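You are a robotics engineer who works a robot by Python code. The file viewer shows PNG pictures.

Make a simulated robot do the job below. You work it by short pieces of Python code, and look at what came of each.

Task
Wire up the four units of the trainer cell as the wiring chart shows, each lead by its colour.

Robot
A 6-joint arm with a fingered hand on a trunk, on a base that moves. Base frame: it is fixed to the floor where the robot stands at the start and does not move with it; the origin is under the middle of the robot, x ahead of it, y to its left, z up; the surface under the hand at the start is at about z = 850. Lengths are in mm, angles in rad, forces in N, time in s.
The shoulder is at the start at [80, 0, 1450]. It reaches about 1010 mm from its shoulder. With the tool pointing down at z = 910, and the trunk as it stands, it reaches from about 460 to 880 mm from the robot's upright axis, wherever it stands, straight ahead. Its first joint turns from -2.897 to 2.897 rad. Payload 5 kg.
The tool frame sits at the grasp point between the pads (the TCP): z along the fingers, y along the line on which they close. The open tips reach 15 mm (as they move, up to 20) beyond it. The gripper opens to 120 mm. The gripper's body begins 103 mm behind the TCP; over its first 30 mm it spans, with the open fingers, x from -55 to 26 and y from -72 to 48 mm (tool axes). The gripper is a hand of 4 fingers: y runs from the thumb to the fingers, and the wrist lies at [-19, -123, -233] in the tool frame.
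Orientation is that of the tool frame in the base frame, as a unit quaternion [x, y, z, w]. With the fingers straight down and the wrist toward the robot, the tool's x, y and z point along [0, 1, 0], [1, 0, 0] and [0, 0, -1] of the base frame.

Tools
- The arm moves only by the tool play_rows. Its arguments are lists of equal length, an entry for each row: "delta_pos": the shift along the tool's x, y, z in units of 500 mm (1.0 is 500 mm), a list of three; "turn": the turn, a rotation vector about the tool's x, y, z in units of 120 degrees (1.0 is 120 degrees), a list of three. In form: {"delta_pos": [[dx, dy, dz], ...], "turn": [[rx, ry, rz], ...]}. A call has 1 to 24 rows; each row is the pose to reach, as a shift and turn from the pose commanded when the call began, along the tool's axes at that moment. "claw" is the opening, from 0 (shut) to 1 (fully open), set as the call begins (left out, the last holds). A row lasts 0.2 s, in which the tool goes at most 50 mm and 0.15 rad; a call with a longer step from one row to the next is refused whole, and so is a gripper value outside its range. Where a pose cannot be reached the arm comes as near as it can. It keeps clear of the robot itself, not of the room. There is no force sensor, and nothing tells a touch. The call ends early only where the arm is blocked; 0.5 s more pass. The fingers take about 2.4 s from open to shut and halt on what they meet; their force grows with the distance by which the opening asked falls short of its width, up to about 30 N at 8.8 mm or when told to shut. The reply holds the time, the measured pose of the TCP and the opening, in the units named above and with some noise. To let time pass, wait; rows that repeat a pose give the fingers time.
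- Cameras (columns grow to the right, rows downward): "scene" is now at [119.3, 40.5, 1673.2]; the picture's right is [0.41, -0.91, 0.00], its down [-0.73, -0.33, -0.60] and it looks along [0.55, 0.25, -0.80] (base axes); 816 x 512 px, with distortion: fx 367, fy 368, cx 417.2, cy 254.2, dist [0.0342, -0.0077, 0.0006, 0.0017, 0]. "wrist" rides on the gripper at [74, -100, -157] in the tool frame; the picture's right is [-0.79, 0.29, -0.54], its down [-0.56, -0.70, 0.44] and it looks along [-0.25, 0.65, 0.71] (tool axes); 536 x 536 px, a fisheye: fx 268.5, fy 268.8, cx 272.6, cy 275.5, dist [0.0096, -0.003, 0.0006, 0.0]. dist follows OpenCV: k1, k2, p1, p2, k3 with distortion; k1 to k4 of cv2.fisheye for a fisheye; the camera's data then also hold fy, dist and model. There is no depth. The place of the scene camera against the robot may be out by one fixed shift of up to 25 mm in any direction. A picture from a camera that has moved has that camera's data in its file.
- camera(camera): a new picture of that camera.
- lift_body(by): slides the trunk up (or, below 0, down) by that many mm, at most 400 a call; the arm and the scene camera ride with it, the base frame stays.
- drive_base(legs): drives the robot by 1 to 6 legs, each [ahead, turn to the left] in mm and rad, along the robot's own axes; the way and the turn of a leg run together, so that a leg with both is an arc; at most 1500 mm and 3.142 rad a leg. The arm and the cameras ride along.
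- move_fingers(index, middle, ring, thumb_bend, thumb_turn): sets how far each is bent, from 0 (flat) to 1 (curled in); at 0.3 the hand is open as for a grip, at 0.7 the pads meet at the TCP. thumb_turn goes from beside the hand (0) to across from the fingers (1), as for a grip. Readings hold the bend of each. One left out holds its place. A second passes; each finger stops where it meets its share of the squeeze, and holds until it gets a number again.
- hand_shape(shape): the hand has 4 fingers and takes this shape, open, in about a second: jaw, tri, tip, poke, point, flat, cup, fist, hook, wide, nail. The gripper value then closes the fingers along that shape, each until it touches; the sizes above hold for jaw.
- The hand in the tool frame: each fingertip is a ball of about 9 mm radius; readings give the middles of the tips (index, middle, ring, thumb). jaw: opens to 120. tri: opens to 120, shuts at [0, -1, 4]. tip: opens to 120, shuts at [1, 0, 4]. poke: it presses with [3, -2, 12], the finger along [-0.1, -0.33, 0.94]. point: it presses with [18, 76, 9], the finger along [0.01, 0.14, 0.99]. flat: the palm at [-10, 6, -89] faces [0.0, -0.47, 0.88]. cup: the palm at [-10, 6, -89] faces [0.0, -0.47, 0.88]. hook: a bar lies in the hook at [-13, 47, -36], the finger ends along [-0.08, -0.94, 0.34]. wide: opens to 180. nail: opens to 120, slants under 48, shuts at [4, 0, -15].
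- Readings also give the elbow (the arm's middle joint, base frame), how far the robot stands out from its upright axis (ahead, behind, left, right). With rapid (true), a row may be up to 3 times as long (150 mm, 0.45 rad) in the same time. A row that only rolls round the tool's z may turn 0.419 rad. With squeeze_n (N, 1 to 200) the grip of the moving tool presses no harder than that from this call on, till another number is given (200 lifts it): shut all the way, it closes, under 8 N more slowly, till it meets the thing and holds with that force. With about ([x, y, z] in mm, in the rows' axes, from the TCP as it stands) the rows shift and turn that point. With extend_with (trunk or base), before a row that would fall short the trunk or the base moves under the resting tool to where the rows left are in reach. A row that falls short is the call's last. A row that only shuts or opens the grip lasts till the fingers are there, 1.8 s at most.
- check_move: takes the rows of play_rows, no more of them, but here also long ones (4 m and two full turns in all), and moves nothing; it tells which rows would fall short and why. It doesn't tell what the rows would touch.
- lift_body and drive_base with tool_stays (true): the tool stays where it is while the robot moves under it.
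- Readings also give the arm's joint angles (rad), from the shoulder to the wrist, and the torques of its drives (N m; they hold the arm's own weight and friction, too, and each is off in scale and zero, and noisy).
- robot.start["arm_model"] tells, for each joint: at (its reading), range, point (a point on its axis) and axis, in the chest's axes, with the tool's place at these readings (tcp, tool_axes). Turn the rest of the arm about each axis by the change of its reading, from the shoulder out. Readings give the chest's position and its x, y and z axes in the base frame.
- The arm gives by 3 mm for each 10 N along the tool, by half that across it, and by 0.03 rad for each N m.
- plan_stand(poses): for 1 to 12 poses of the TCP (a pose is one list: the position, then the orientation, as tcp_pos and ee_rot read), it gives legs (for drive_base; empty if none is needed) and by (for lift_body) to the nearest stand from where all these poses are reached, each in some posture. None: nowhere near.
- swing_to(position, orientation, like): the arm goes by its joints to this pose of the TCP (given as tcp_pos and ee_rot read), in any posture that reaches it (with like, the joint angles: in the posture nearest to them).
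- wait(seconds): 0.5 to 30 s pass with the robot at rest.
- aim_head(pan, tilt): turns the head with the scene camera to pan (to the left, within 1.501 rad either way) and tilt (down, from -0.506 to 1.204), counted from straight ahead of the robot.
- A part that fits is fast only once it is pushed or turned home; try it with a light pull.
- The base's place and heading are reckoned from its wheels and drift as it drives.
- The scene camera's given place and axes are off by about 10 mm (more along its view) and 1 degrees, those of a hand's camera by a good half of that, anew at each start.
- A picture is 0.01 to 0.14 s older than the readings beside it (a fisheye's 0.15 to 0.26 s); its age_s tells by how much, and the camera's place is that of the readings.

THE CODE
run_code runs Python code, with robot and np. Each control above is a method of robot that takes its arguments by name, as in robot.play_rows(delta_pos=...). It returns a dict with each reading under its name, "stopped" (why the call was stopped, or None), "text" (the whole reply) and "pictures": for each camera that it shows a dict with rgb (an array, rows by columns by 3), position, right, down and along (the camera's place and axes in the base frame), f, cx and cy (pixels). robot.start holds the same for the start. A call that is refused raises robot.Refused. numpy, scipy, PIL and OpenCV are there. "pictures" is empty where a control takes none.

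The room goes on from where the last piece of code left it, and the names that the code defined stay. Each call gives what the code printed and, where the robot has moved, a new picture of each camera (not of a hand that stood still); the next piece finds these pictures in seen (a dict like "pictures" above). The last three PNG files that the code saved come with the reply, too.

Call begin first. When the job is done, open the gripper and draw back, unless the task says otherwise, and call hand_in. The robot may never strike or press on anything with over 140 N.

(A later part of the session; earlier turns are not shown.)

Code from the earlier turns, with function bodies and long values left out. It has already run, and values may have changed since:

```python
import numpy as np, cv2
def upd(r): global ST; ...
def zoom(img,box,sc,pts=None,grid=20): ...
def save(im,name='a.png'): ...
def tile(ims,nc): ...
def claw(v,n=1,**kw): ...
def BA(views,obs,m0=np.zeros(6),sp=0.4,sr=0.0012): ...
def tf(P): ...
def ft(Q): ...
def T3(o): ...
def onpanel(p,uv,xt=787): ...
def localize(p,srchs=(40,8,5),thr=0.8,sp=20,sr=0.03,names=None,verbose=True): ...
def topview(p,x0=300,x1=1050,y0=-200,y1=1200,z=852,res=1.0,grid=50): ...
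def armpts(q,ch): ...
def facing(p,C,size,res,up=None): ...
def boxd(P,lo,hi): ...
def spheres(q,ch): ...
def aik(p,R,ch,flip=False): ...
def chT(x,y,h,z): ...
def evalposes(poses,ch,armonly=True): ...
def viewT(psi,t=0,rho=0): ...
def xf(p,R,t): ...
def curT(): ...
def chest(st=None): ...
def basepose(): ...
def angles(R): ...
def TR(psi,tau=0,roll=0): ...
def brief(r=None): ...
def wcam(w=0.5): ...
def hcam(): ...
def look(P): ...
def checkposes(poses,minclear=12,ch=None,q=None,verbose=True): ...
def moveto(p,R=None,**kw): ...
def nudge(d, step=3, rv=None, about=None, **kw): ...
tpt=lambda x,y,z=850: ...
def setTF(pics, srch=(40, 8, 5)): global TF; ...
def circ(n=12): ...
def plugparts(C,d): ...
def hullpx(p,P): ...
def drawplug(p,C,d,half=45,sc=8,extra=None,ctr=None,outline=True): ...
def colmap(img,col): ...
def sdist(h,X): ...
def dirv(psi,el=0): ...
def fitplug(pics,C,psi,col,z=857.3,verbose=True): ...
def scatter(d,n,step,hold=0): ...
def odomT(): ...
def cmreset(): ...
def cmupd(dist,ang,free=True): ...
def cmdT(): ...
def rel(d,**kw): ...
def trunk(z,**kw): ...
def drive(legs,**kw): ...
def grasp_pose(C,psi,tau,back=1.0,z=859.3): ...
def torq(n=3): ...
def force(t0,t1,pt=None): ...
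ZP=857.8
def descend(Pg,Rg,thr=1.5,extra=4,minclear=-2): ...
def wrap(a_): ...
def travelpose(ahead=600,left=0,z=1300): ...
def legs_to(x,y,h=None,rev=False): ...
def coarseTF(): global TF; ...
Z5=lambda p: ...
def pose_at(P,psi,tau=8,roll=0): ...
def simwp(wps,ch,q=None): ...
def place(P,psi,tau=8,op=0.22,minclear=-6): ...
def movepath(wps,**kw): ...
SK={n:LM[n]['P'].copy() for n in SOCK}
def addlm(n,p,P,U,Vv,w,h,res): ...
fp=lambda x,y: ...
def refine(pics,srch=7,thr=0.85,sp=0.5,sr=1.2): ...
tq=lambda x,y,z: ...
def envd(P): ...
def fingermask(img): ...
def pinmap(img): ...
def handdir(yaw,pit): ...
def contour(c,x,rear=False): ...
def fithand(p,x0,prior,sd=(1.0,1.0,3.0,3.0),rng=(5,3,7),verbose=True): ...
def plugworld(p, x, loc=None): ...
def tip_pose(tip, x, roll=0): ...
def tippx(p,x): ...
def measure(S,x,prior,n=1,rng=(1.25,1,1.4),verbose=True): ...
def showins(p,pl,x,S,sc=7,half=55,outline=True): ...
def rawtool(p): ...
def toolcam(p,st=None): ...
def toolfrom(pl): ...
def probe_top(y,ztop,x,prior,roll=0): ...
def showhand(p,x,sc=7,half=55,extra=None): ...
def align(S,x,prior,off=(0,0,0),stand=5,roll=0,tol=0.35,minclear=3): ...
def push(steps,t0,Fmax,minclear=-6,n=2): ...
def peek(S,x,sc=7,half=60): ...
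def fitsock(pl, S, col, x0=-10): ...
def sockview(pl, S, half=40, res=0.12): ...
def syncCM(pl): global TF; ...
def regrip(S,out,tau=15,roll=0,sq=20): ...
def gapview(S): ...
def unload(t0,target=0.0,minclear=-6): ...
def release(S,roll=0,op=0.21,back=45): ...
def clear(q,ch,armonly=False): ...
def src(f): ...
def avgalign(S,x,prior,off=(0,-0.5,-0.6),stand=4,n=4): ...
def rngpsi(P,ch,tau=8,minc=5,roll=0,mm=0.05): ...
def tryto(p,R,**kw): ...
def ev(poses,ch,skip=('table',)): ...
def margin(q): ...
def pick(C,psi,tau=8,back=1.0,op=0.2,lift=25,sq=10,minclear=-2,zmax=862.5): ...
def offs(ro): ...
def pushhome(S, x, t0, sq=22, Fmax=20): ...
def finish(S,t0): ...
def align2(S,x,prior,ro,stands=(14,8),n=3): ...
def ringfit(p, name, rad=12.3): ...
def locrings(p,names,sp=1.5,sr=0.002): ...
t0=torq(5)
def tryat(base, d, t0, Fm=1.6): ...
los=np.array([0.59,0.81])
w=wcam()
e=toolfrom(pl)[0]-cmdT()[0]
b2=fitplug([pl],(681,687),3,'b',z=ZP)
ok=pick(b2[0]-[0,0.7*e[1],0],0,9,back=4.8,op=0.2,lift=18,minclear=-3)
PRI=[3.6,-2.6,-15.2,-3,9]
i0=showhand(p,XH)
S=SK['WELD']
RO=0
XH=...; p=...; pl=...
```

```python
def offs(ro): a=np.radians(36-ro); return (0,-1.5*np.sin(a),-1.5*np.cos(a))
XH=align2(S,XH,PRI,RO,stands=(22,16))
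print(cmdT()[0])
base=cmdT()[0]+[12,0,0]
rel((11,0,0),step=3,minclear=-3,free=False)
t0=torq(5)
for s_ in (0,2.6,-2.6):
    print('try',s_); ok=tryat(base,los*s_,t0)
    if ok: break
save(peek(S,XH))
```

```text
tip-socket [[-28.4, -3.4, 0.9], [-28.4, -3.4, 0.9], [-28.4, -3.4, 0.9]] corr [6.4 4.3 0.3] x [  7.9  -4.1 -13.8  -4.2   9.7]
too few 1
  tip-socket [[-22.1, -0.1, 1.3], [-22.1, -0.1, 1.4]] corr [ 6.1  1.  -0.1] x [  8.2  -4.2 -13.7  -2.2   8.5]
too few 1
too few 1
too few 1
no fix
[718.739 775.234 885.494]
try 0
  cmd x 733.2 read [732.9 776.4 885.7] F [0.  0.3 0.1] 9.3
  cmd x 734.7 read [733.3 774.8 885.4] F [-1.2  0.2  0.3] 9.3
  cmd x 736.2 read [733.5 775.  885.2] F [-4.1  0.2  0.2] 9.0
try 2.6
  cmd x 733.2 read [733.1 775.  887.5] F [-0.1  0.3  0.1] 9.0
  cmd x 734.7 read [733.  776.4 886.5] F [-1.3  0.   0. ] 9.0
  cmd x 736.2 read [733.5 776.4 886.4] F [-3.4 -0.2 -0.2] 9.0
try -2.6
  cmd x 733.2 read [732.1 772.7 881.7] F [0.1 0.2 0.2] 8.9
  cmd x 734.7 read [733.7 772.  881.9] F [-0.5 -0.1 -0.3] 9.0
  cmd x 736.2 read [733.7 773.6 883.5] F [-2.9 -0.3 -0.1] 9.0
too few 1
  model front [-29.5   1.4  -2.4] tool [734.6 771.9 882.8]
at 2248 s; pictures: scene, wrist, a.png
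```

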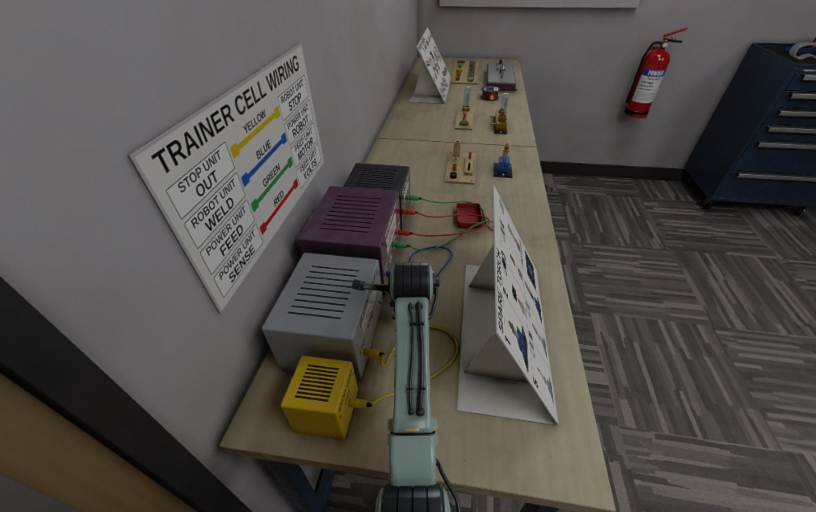

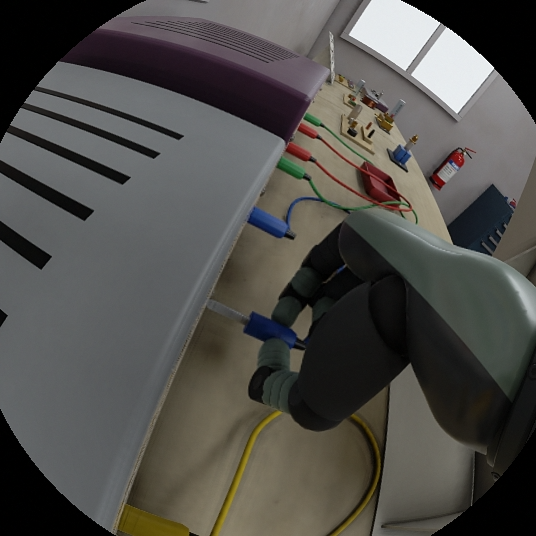

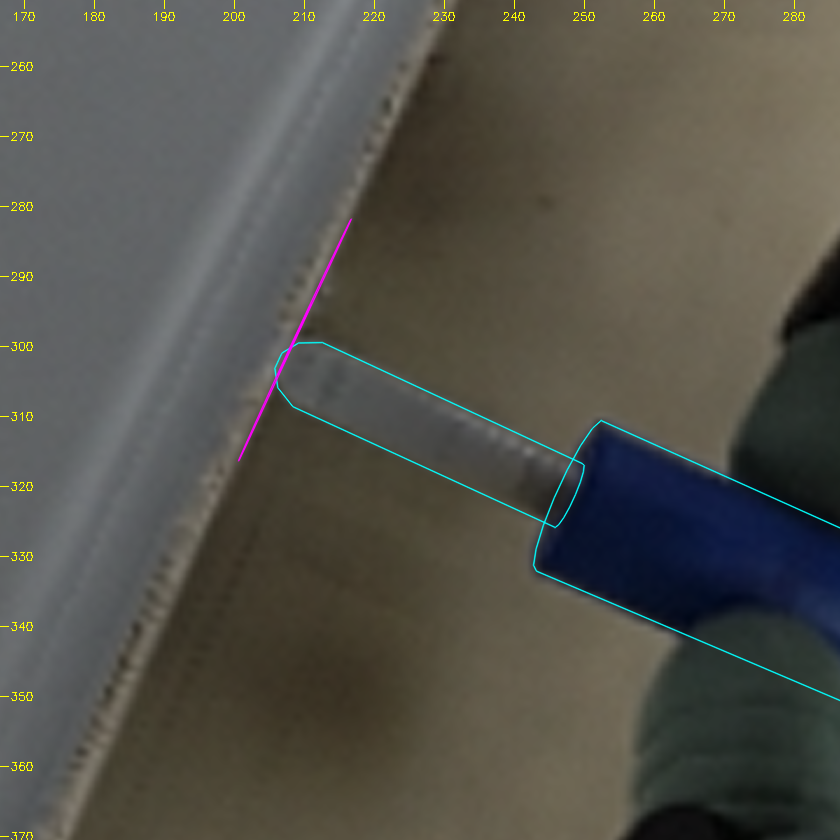

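```python
moveto(np.array([base[0],*cmdT()[0][1:]]),None,step=2,minclear=-3,free=False)
moveto(base-[30,0,0],None,step=4,minclear=-3,free=False)
XH0=np.array([7.9,-4.1,-13.8,-4.1,9.6])
def meas2(S,x0,prior,names,n=4):
    E=[];X=[]
    for k in range(n):
        p=wcam(); x=fithand(p,x0,prior,rng=(1.25,1,1.4)); pl=locrings(p,names); pl2=localize(p,(4,3),sp=1.0,sr=0.002,verbose=False)
        a=plugworld(p,x,pl)[1]-S; b=None if pl2 is None else plugworld(p,x,pl2)[1]-S
        print('tip',a.round(1),'lm',None if b is None else b.round(1),'raw',(plugworld(p,x,p)[1]-S).round(1)); E.append(a if b is None else (a+b)/2); X.append(x)
    return np.median(E,0),np.median(X,0),p,pl
m,XH,p,pl=meas2(S,XH0,PRI,('WELD','SPARE')); print(m,cmdT()[0])
save(np.clip(showins(p,pl,XH,S,sc=6,half=90)*1.5,0,255).astype(np.uint8))
```

```text
hand fit [  8.1  -4.1 -13.8  -3.4   9.3] tip [54.4 -6.9 -6.2] px [[247.8, 320.9], [206.6, 301.2]]
   rings res [[-0.0, 0.0], [-0.0, -0.0]] score [18, 21] d [ 1.3  0.7 -0.5  0.3 -0.3  0.1]
too few 1
tip [-32.1   2.8  -0.1] lm None raw [-33.5   2.1   0.5]
hand fit [  8.3  -4.2 -13.7  -3.1   9.1] tip [54.6 -6.7 -6.2] px [[247.5, 320.9], [206.4, 300.9]]
   rings res [[-0.0, 0.0], [-0.0, -0.0]] score [21, 23] d [ 1.3  0.6 -0.5  0.3 -0.3  0.1]
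too few 1
tip [-31.9   2.7   0. ] lm None raw [-33.3   2.    0.5]
hand fit [  8.2  -4.2 -13.7  -3.2   9.2] tip [54.5 -6.8 -6.2] px [[247.7, 320.9], [206.5, 301.0]]
   rings res [[-0.0, 0.0], [-0.0, -0.0]] score [20, 23] d [ 1.3  0.7 -0.4  0.3 -0.3  0.1]
too few 1
tip [-32.    2.8   0.1] lm None raw [-33.4   2.    0.5]
hand fit [  8.2  -4.1 -13.7  -3.3   9.2] tip [54.5 -6.8 -6.2] px [[247.7, 320.9], [206.5, 301.1]]
   rings res [[-0.0, 0.0], [-0.0, -0.0]] score [20, 23] d [ 1.4  0.6 -0.6  0.3 -0.3  0.1]
too few 1
tip [-32.    2.7  -0.1] lm None raw [-33.4   2.1   0.5]
[-31.99    2.755  -0.011] [700.739 775.234 885.494]
at 2253 s; pictures: scene, wrist, a.png
```

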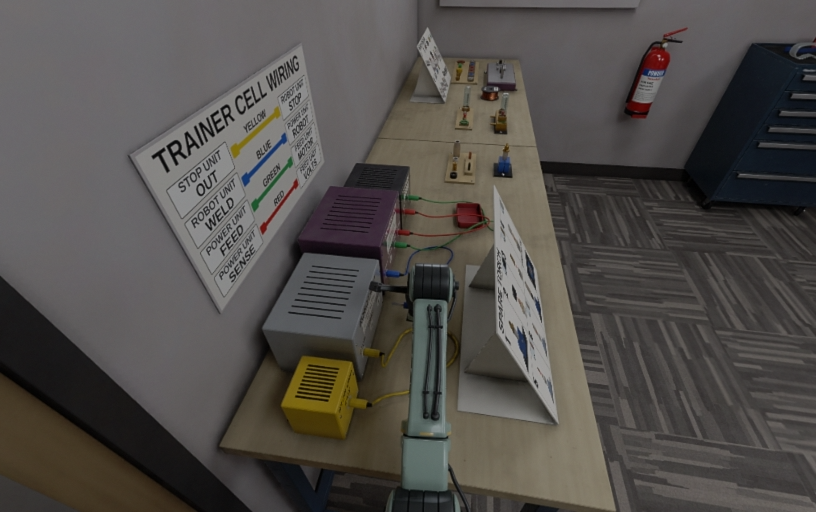

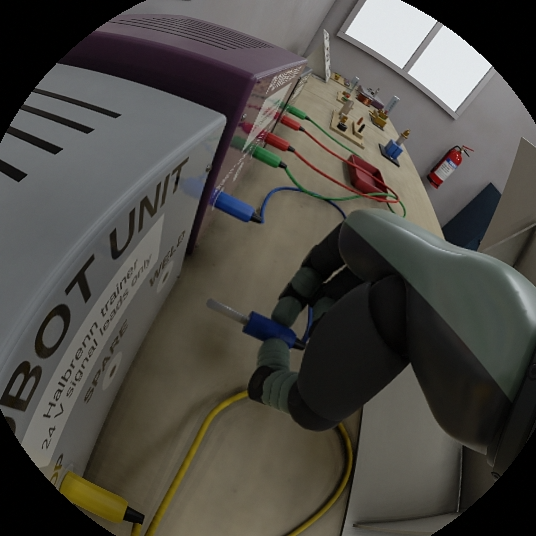

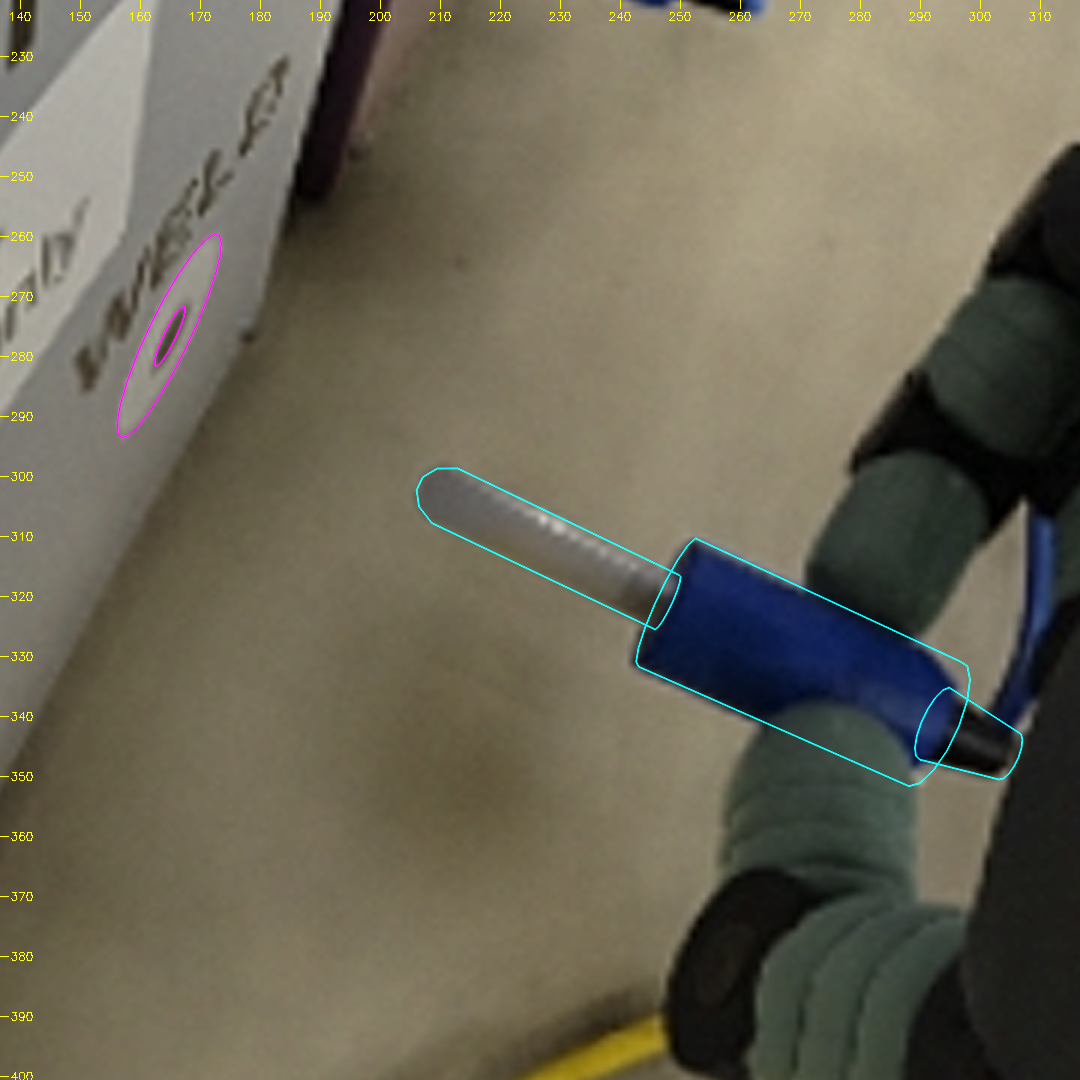

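```python
rel((0,-1.9,1.0),step=2,minclear=-3,free=False)
m,XH,p,pl=meas2(S,XH0,PRI,('WELD','SPARE'),n=2); print(m)
lat=np.array([0.81,-0.59]); el=m[1:]@lat; print('lateral',el)
base=cmdT()[0]+np.r_[-3.3-m[0],-el*lat]
moveto(base,None,step=4,minclear=-3,free=False); t0=torq(5)
for s_ in (0,2.4,-2.4):
    print('try',s_); ok=tryat(base,los*s_,t0)
    if ok: break
save(peek(S,XH))
```

```text
hand fit [  8.2  -4.1 -13.7  -3.3   9.2] tip [54.5 -6.8 -6.2] px [[247.7, 320.9], [206.5, 301.1]]
   rings res [[-0.0, 0.1], [-0.0, -0.1]] score [23, 27] d [ 1.  -0.3 -0.7  0.1 -0.2 -0.1]
tip [-32.8   1.4   1.2] lm [-32.8   1.4   1.3] raw [-33.8   1.7   1.9]
hand fit [  8.2  -4.2 -13.7  -3.2   9.1] tip [54.6 -6.8 -6.2] px [[247.6, 320.9], [206.5, 301.1]]
   rings res [[-0.0, 0.1], [-0.0, -0.1]] score [20, 23] d [ 1.  -0.5 -0.8  0.1 -0.2 -0.2]
tip [-32.8   1.3   1. ] lm [-32.8   1.4   1.4] raw [-33.8   1.8   1.9]
[-32.822   1.4     1.223]
lateral 0.41251582161907807
try 0
  cmd x 732.8 read [731.4 771.9 886.6] F [ 0.1 -0.2 -0.3] 9.0
  cmd x 734.3 read [733.2 772.8 887. ] F [ 0.1 -0.2 -0.3] 9.0
  cmd x 735.8 read [734.4 772.7 887.7] F [ 0.1 -0.2 -0.3] 9.0
  cmd x 737.3 read [737.1 772.5 886.6] F [ 0.  -0.2 -0.6] 9.0
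  cmd x 739.3 read [739.4 773.5 886.8] F [ 0.3 -0.4 -0.9] 9.0
loc n 2 med 0.07 out 0 d [ 1.238 -1.082  0.273  1.748 -0.446 -2.079] sd [0.3 0.4 0.5 2.1 2.  1.3]
  model front [-24.1   0.6   1.6] tool [739.8 771.3 886.7]
at 2268 s; pictures: scene, wrist, a.png
```

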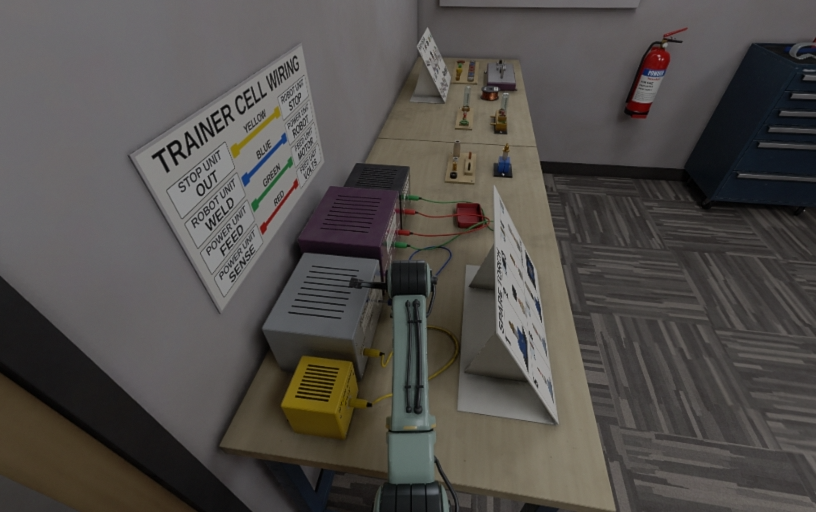

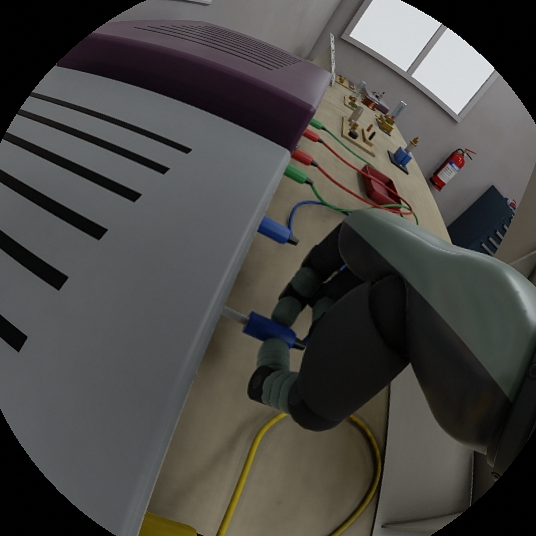

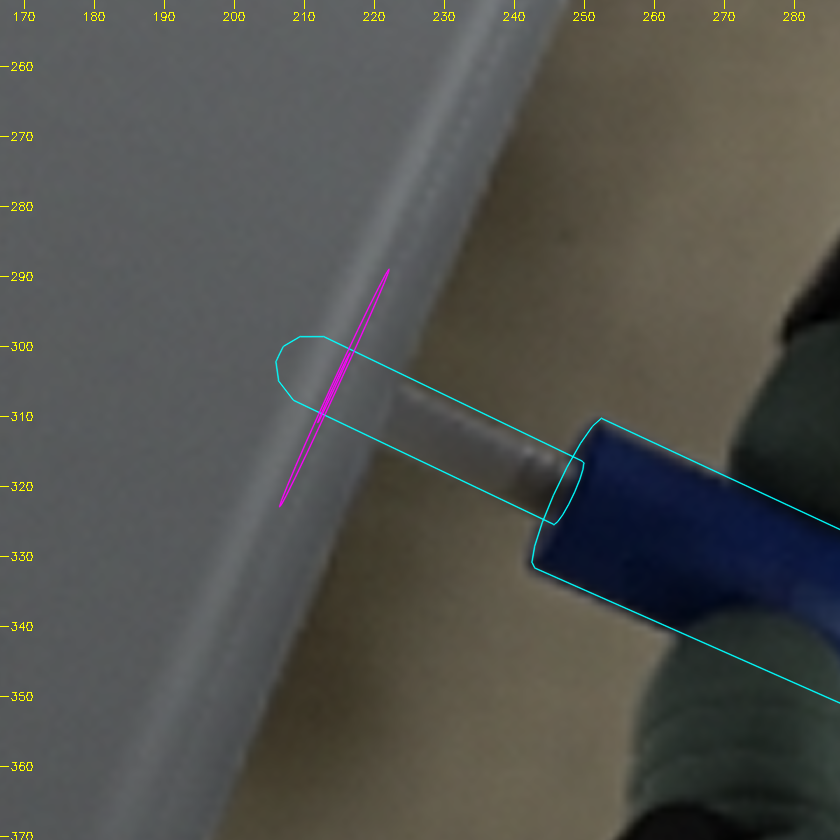

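```python
pushhome(S,XH,t0,sq=20,Fmax=16)
finish(S,t0)
save(gapview(S))
```

```text
cmd x 742.3 read [742.  772.6 886. ] F [ 0.1  0.3 -0. ] 9.0
  cmd x 745.3 read [744.7 773.8 886.6] F [-2.4 -0.2 -0.4] 9.1
  front -16.5 cmd -15.7 F [-3.4 -0.7 -0.2] 7.3
  front -14.0 cmd -12.7 F [-2.3 -1.3 -0.9] 6.9
  front -13.1 cmd -9.7 F [-5.5 -0.8 -0.6] 7.0
  front -11.7 cmd -7.7 F [-8.2  0.3 -0.1] 7.2
  front -11.5 cmd -5.7 F [-8.5 -0.5 -0.7] 7.3
  front -10.1 cmd -3.7 F [-11.    0.1  -0.5] 7.4
  front -5.7 cmd -1.7 F [-7.5  0.  -0.8] 7.4
  front -2.9 cmd 0.3 F [-8.4  0.4 -1. ] 7.4
  front -2.5 cmd 2.3 F [-8.2  0.3 -1.3] 7.4
  front -1.4 cmd 4.3 F [-10.    0.5  -0.1] 7.4
  front -1.0 cmd 6.3 F [-13.1   0.2   0.5] 7.7
  front 0.3 cmd 7.6 F [-14.7  -0.1  -1. ] 7.7
  front 3.1 cmd 8.9 F [-14.   -0.8  -0.9] 7.4
  light pull [ 2.5 -0.2  0.3] [766.5 772.6 887.2]
  tool [718.2 771.4 918. ] cmd [717.3 773.4 918.7]
at 2316 s; pictures: scene, wrist, a.png
```

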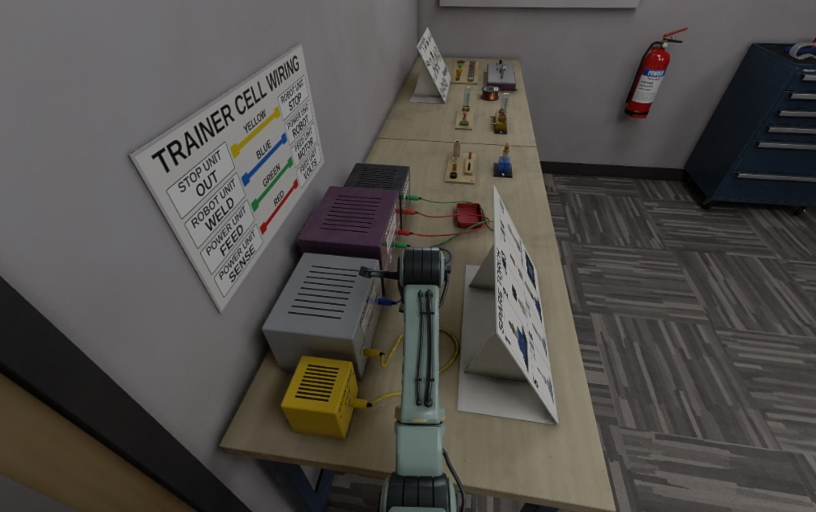

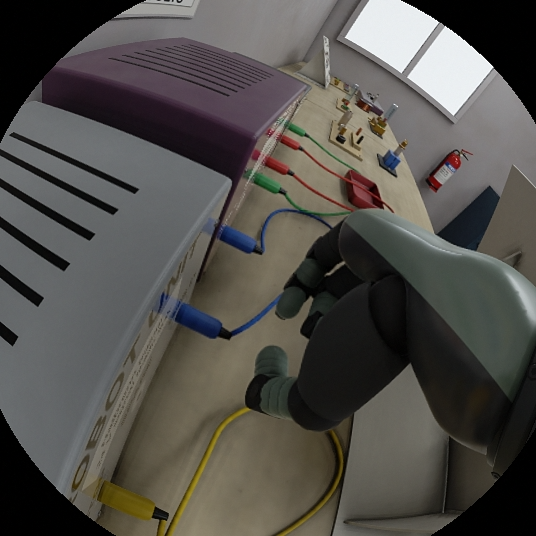

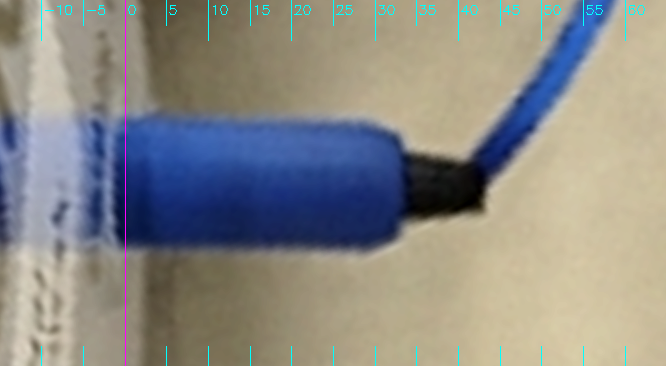

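```python
ims={}
def chk(P,names,tau=10):
    moveto(*pose_at(P,0,tau),step=20,minclear=0)
    p=wcam(); pl=localize(p,(4,3),sp=1.0,sr=0.002) or p
    for n in names:
        im=np.clip(sockview(pl,SK[n])*1.7,0,255).astype(np.uint8); cv2.putText(im,n,(150,350),0,0.9,(255,255,255),2); ims[n]=im
chk((700,720,985),['WELD','ROBOT'])
chk((700,615,990),['FEED','SENSE','VOLTS','MOTOR'])
chk((700,890,980),['STOP','OUT'])
save(tile([ims[n] for n in ('OUT','STOP','WELD','ROBOT','FEED','SENSE','VOLTS','MOTOR')],2))
```

```text
loc n 8 med 0.14 out 1 d [ 0.926 -0.052  0.614  1.502  0.235  0.439] sd [0.2 0.2 0.2 1.  1.1 0.6]
loc n 8 med 0.18 out 0 d [ 1.804  2.262  0.742 -2.083  1.577 -2.967] sd [0.2 0.1 0.2 0.8 1.  0.7]
loc n 9 med 0.13 out 0 d [ 0.662  0.298  0.499  0.423 -0.926  0.538] sd [0.2 0.2 0.1 0.7 1.3 0.5]
at 2323 s; pictures: scene, wrist, a.png
```

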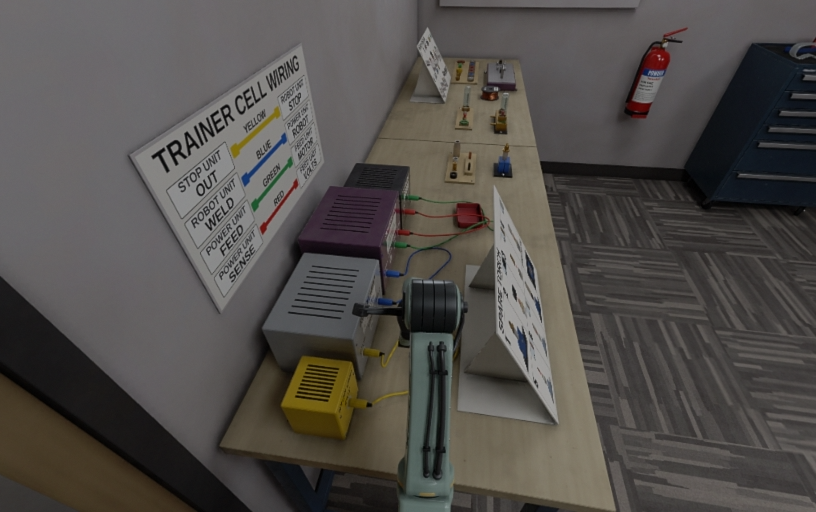

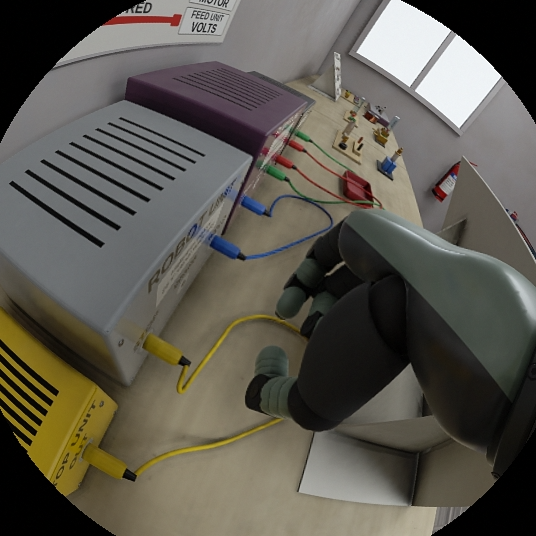

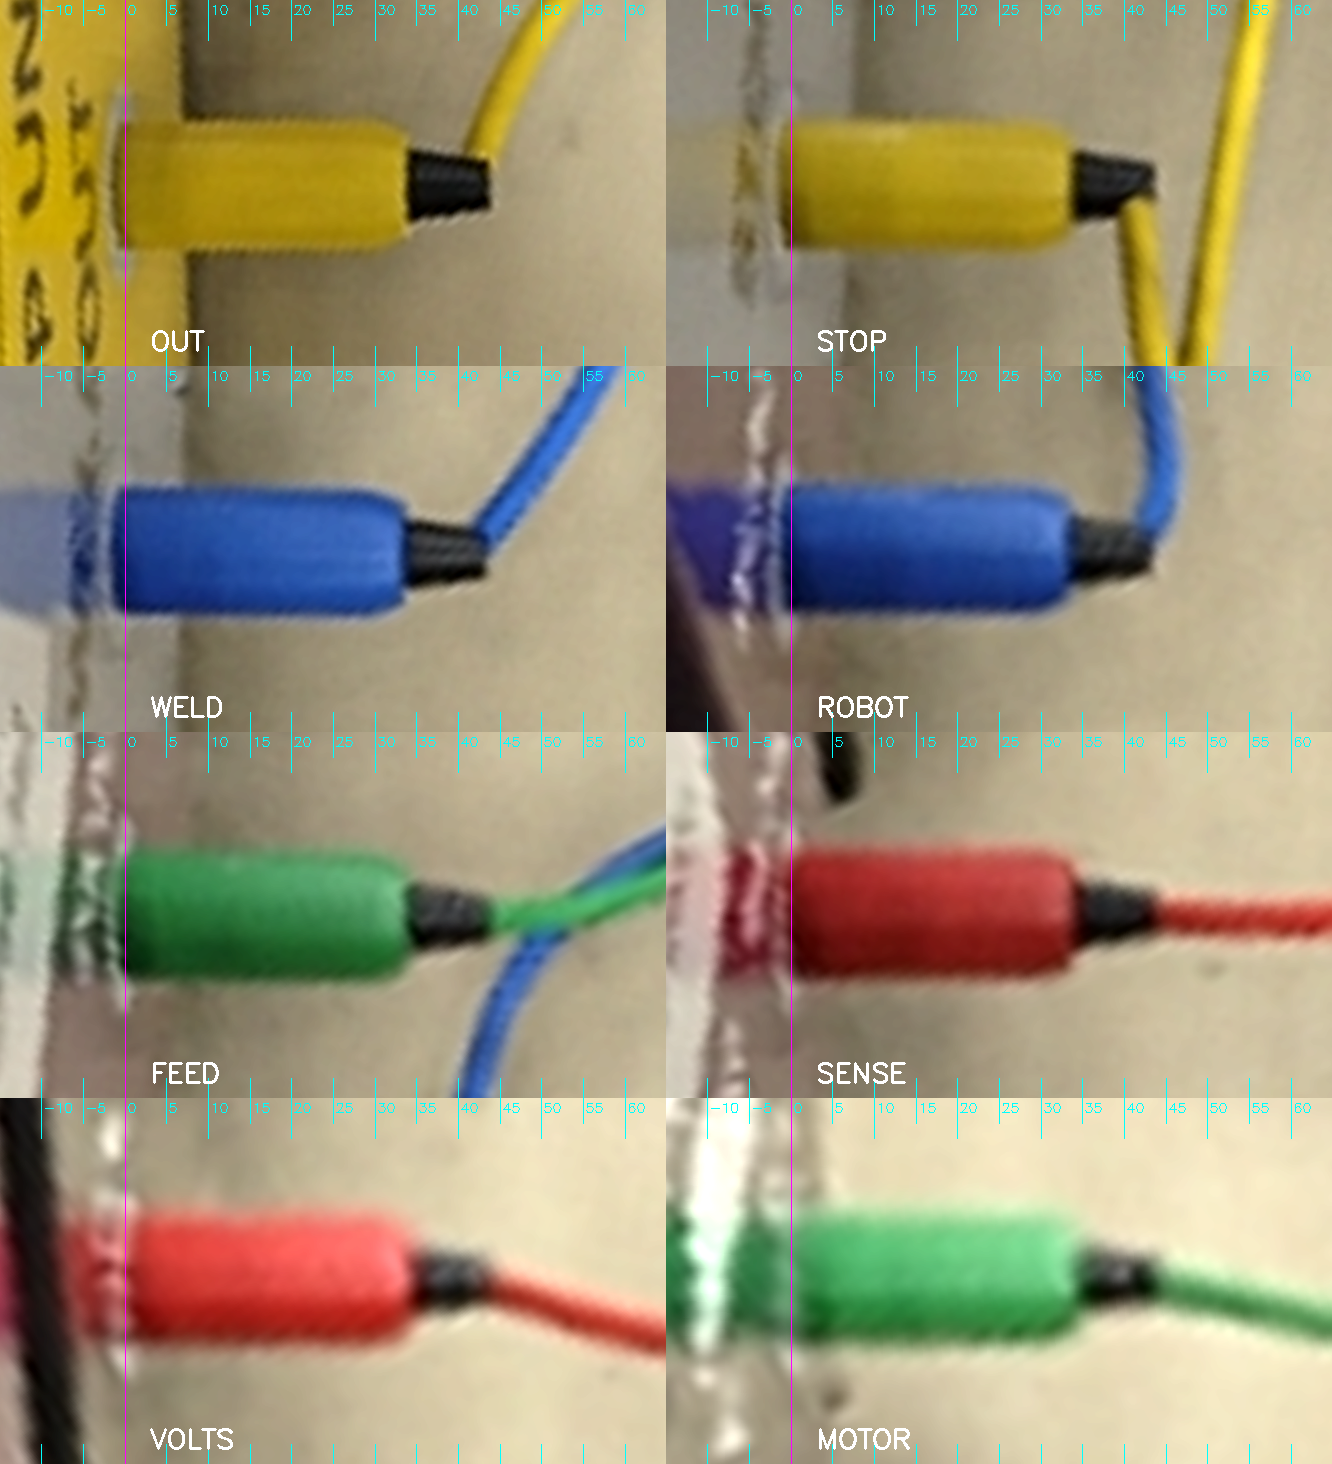

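```python
trunk(1555,tool_stays=True)
moveto(np.array([690,880,1270.]),TR(0,5,-20),step=30,minclear=8)
moveto(*travelpose(600,0,1270),step=30,minclear=8)
claw(1.0,n=6)
drive([[-180,0]])
moveto(*travelpose(560,-260,1290),step=30,minclear=8)
upd(robot.wait(seconds=5)); look((720,680,930)); brief()
h=hcam(); save(zoom(h['rgb'],(230,120,560,420),3.5,grid=0))
```

```text
t 2351.0 tcp [ 353.8 1097.1 1289.5] psi,tau,roll [  0.    5.2 -20.1] q [0.808, 0.408, 0.0, 2.168, 0.724, -1.744, -0.335] grip 110.6 base [ 609.37 1657.19   -1.56 1555.49]
at 2351 s; pictures: scene, wrist, a.png
```

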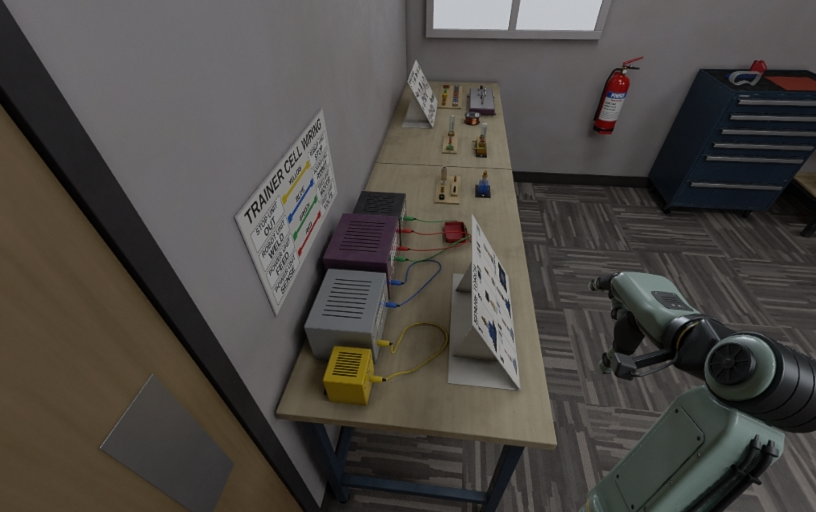

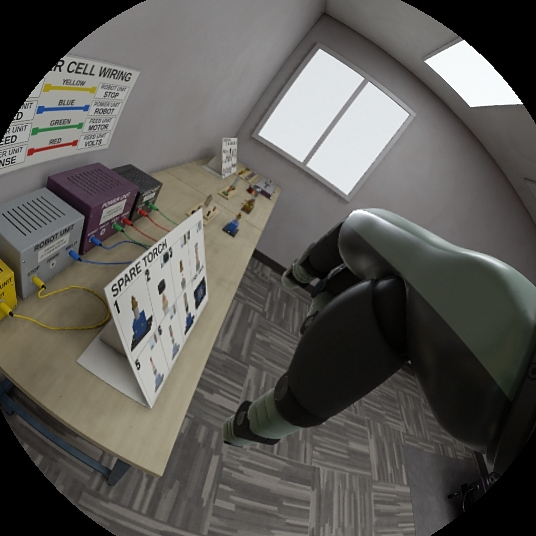

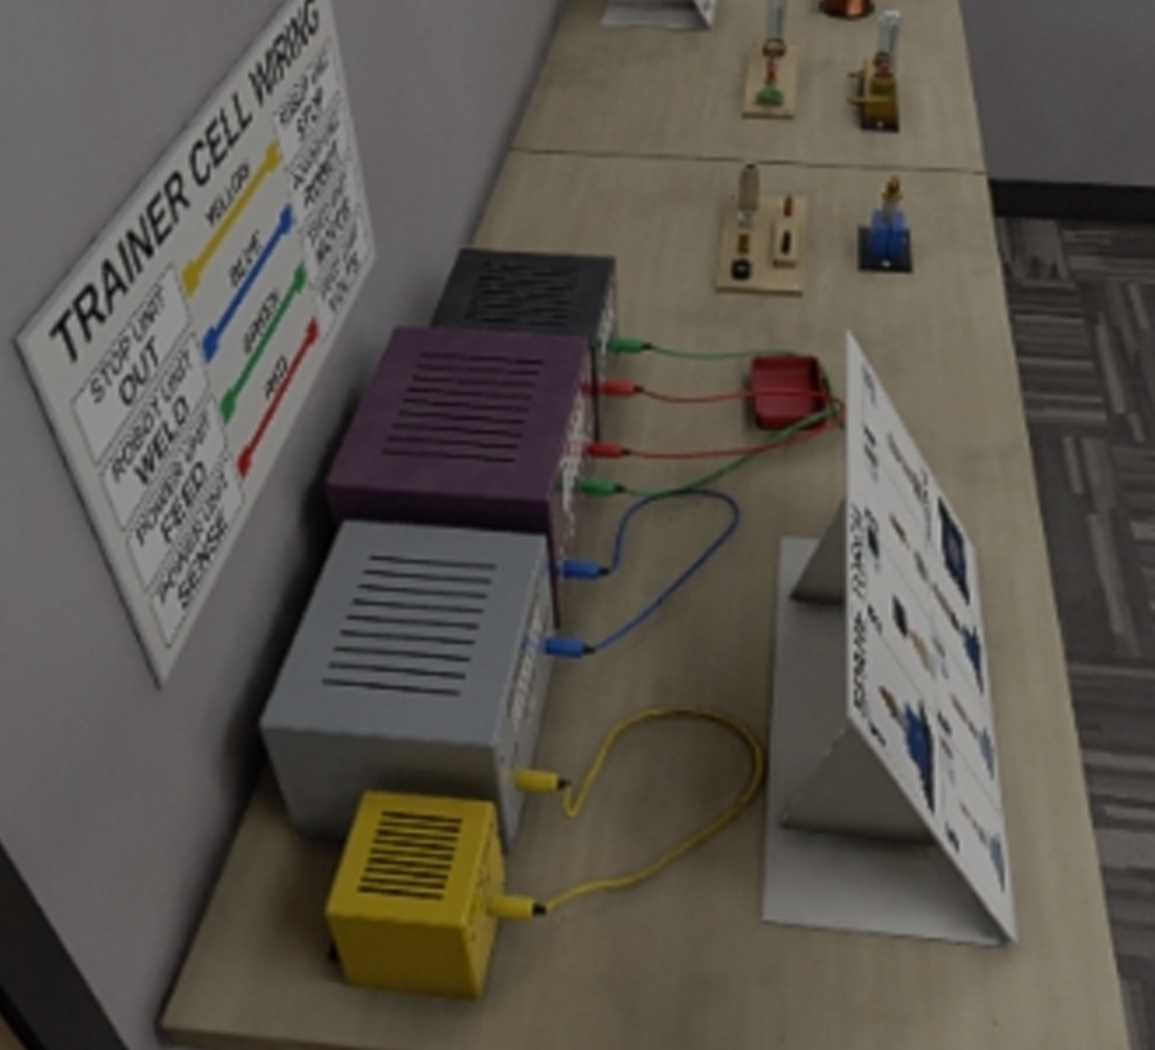

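Request:
hand_in()

```text
Handed in.
```

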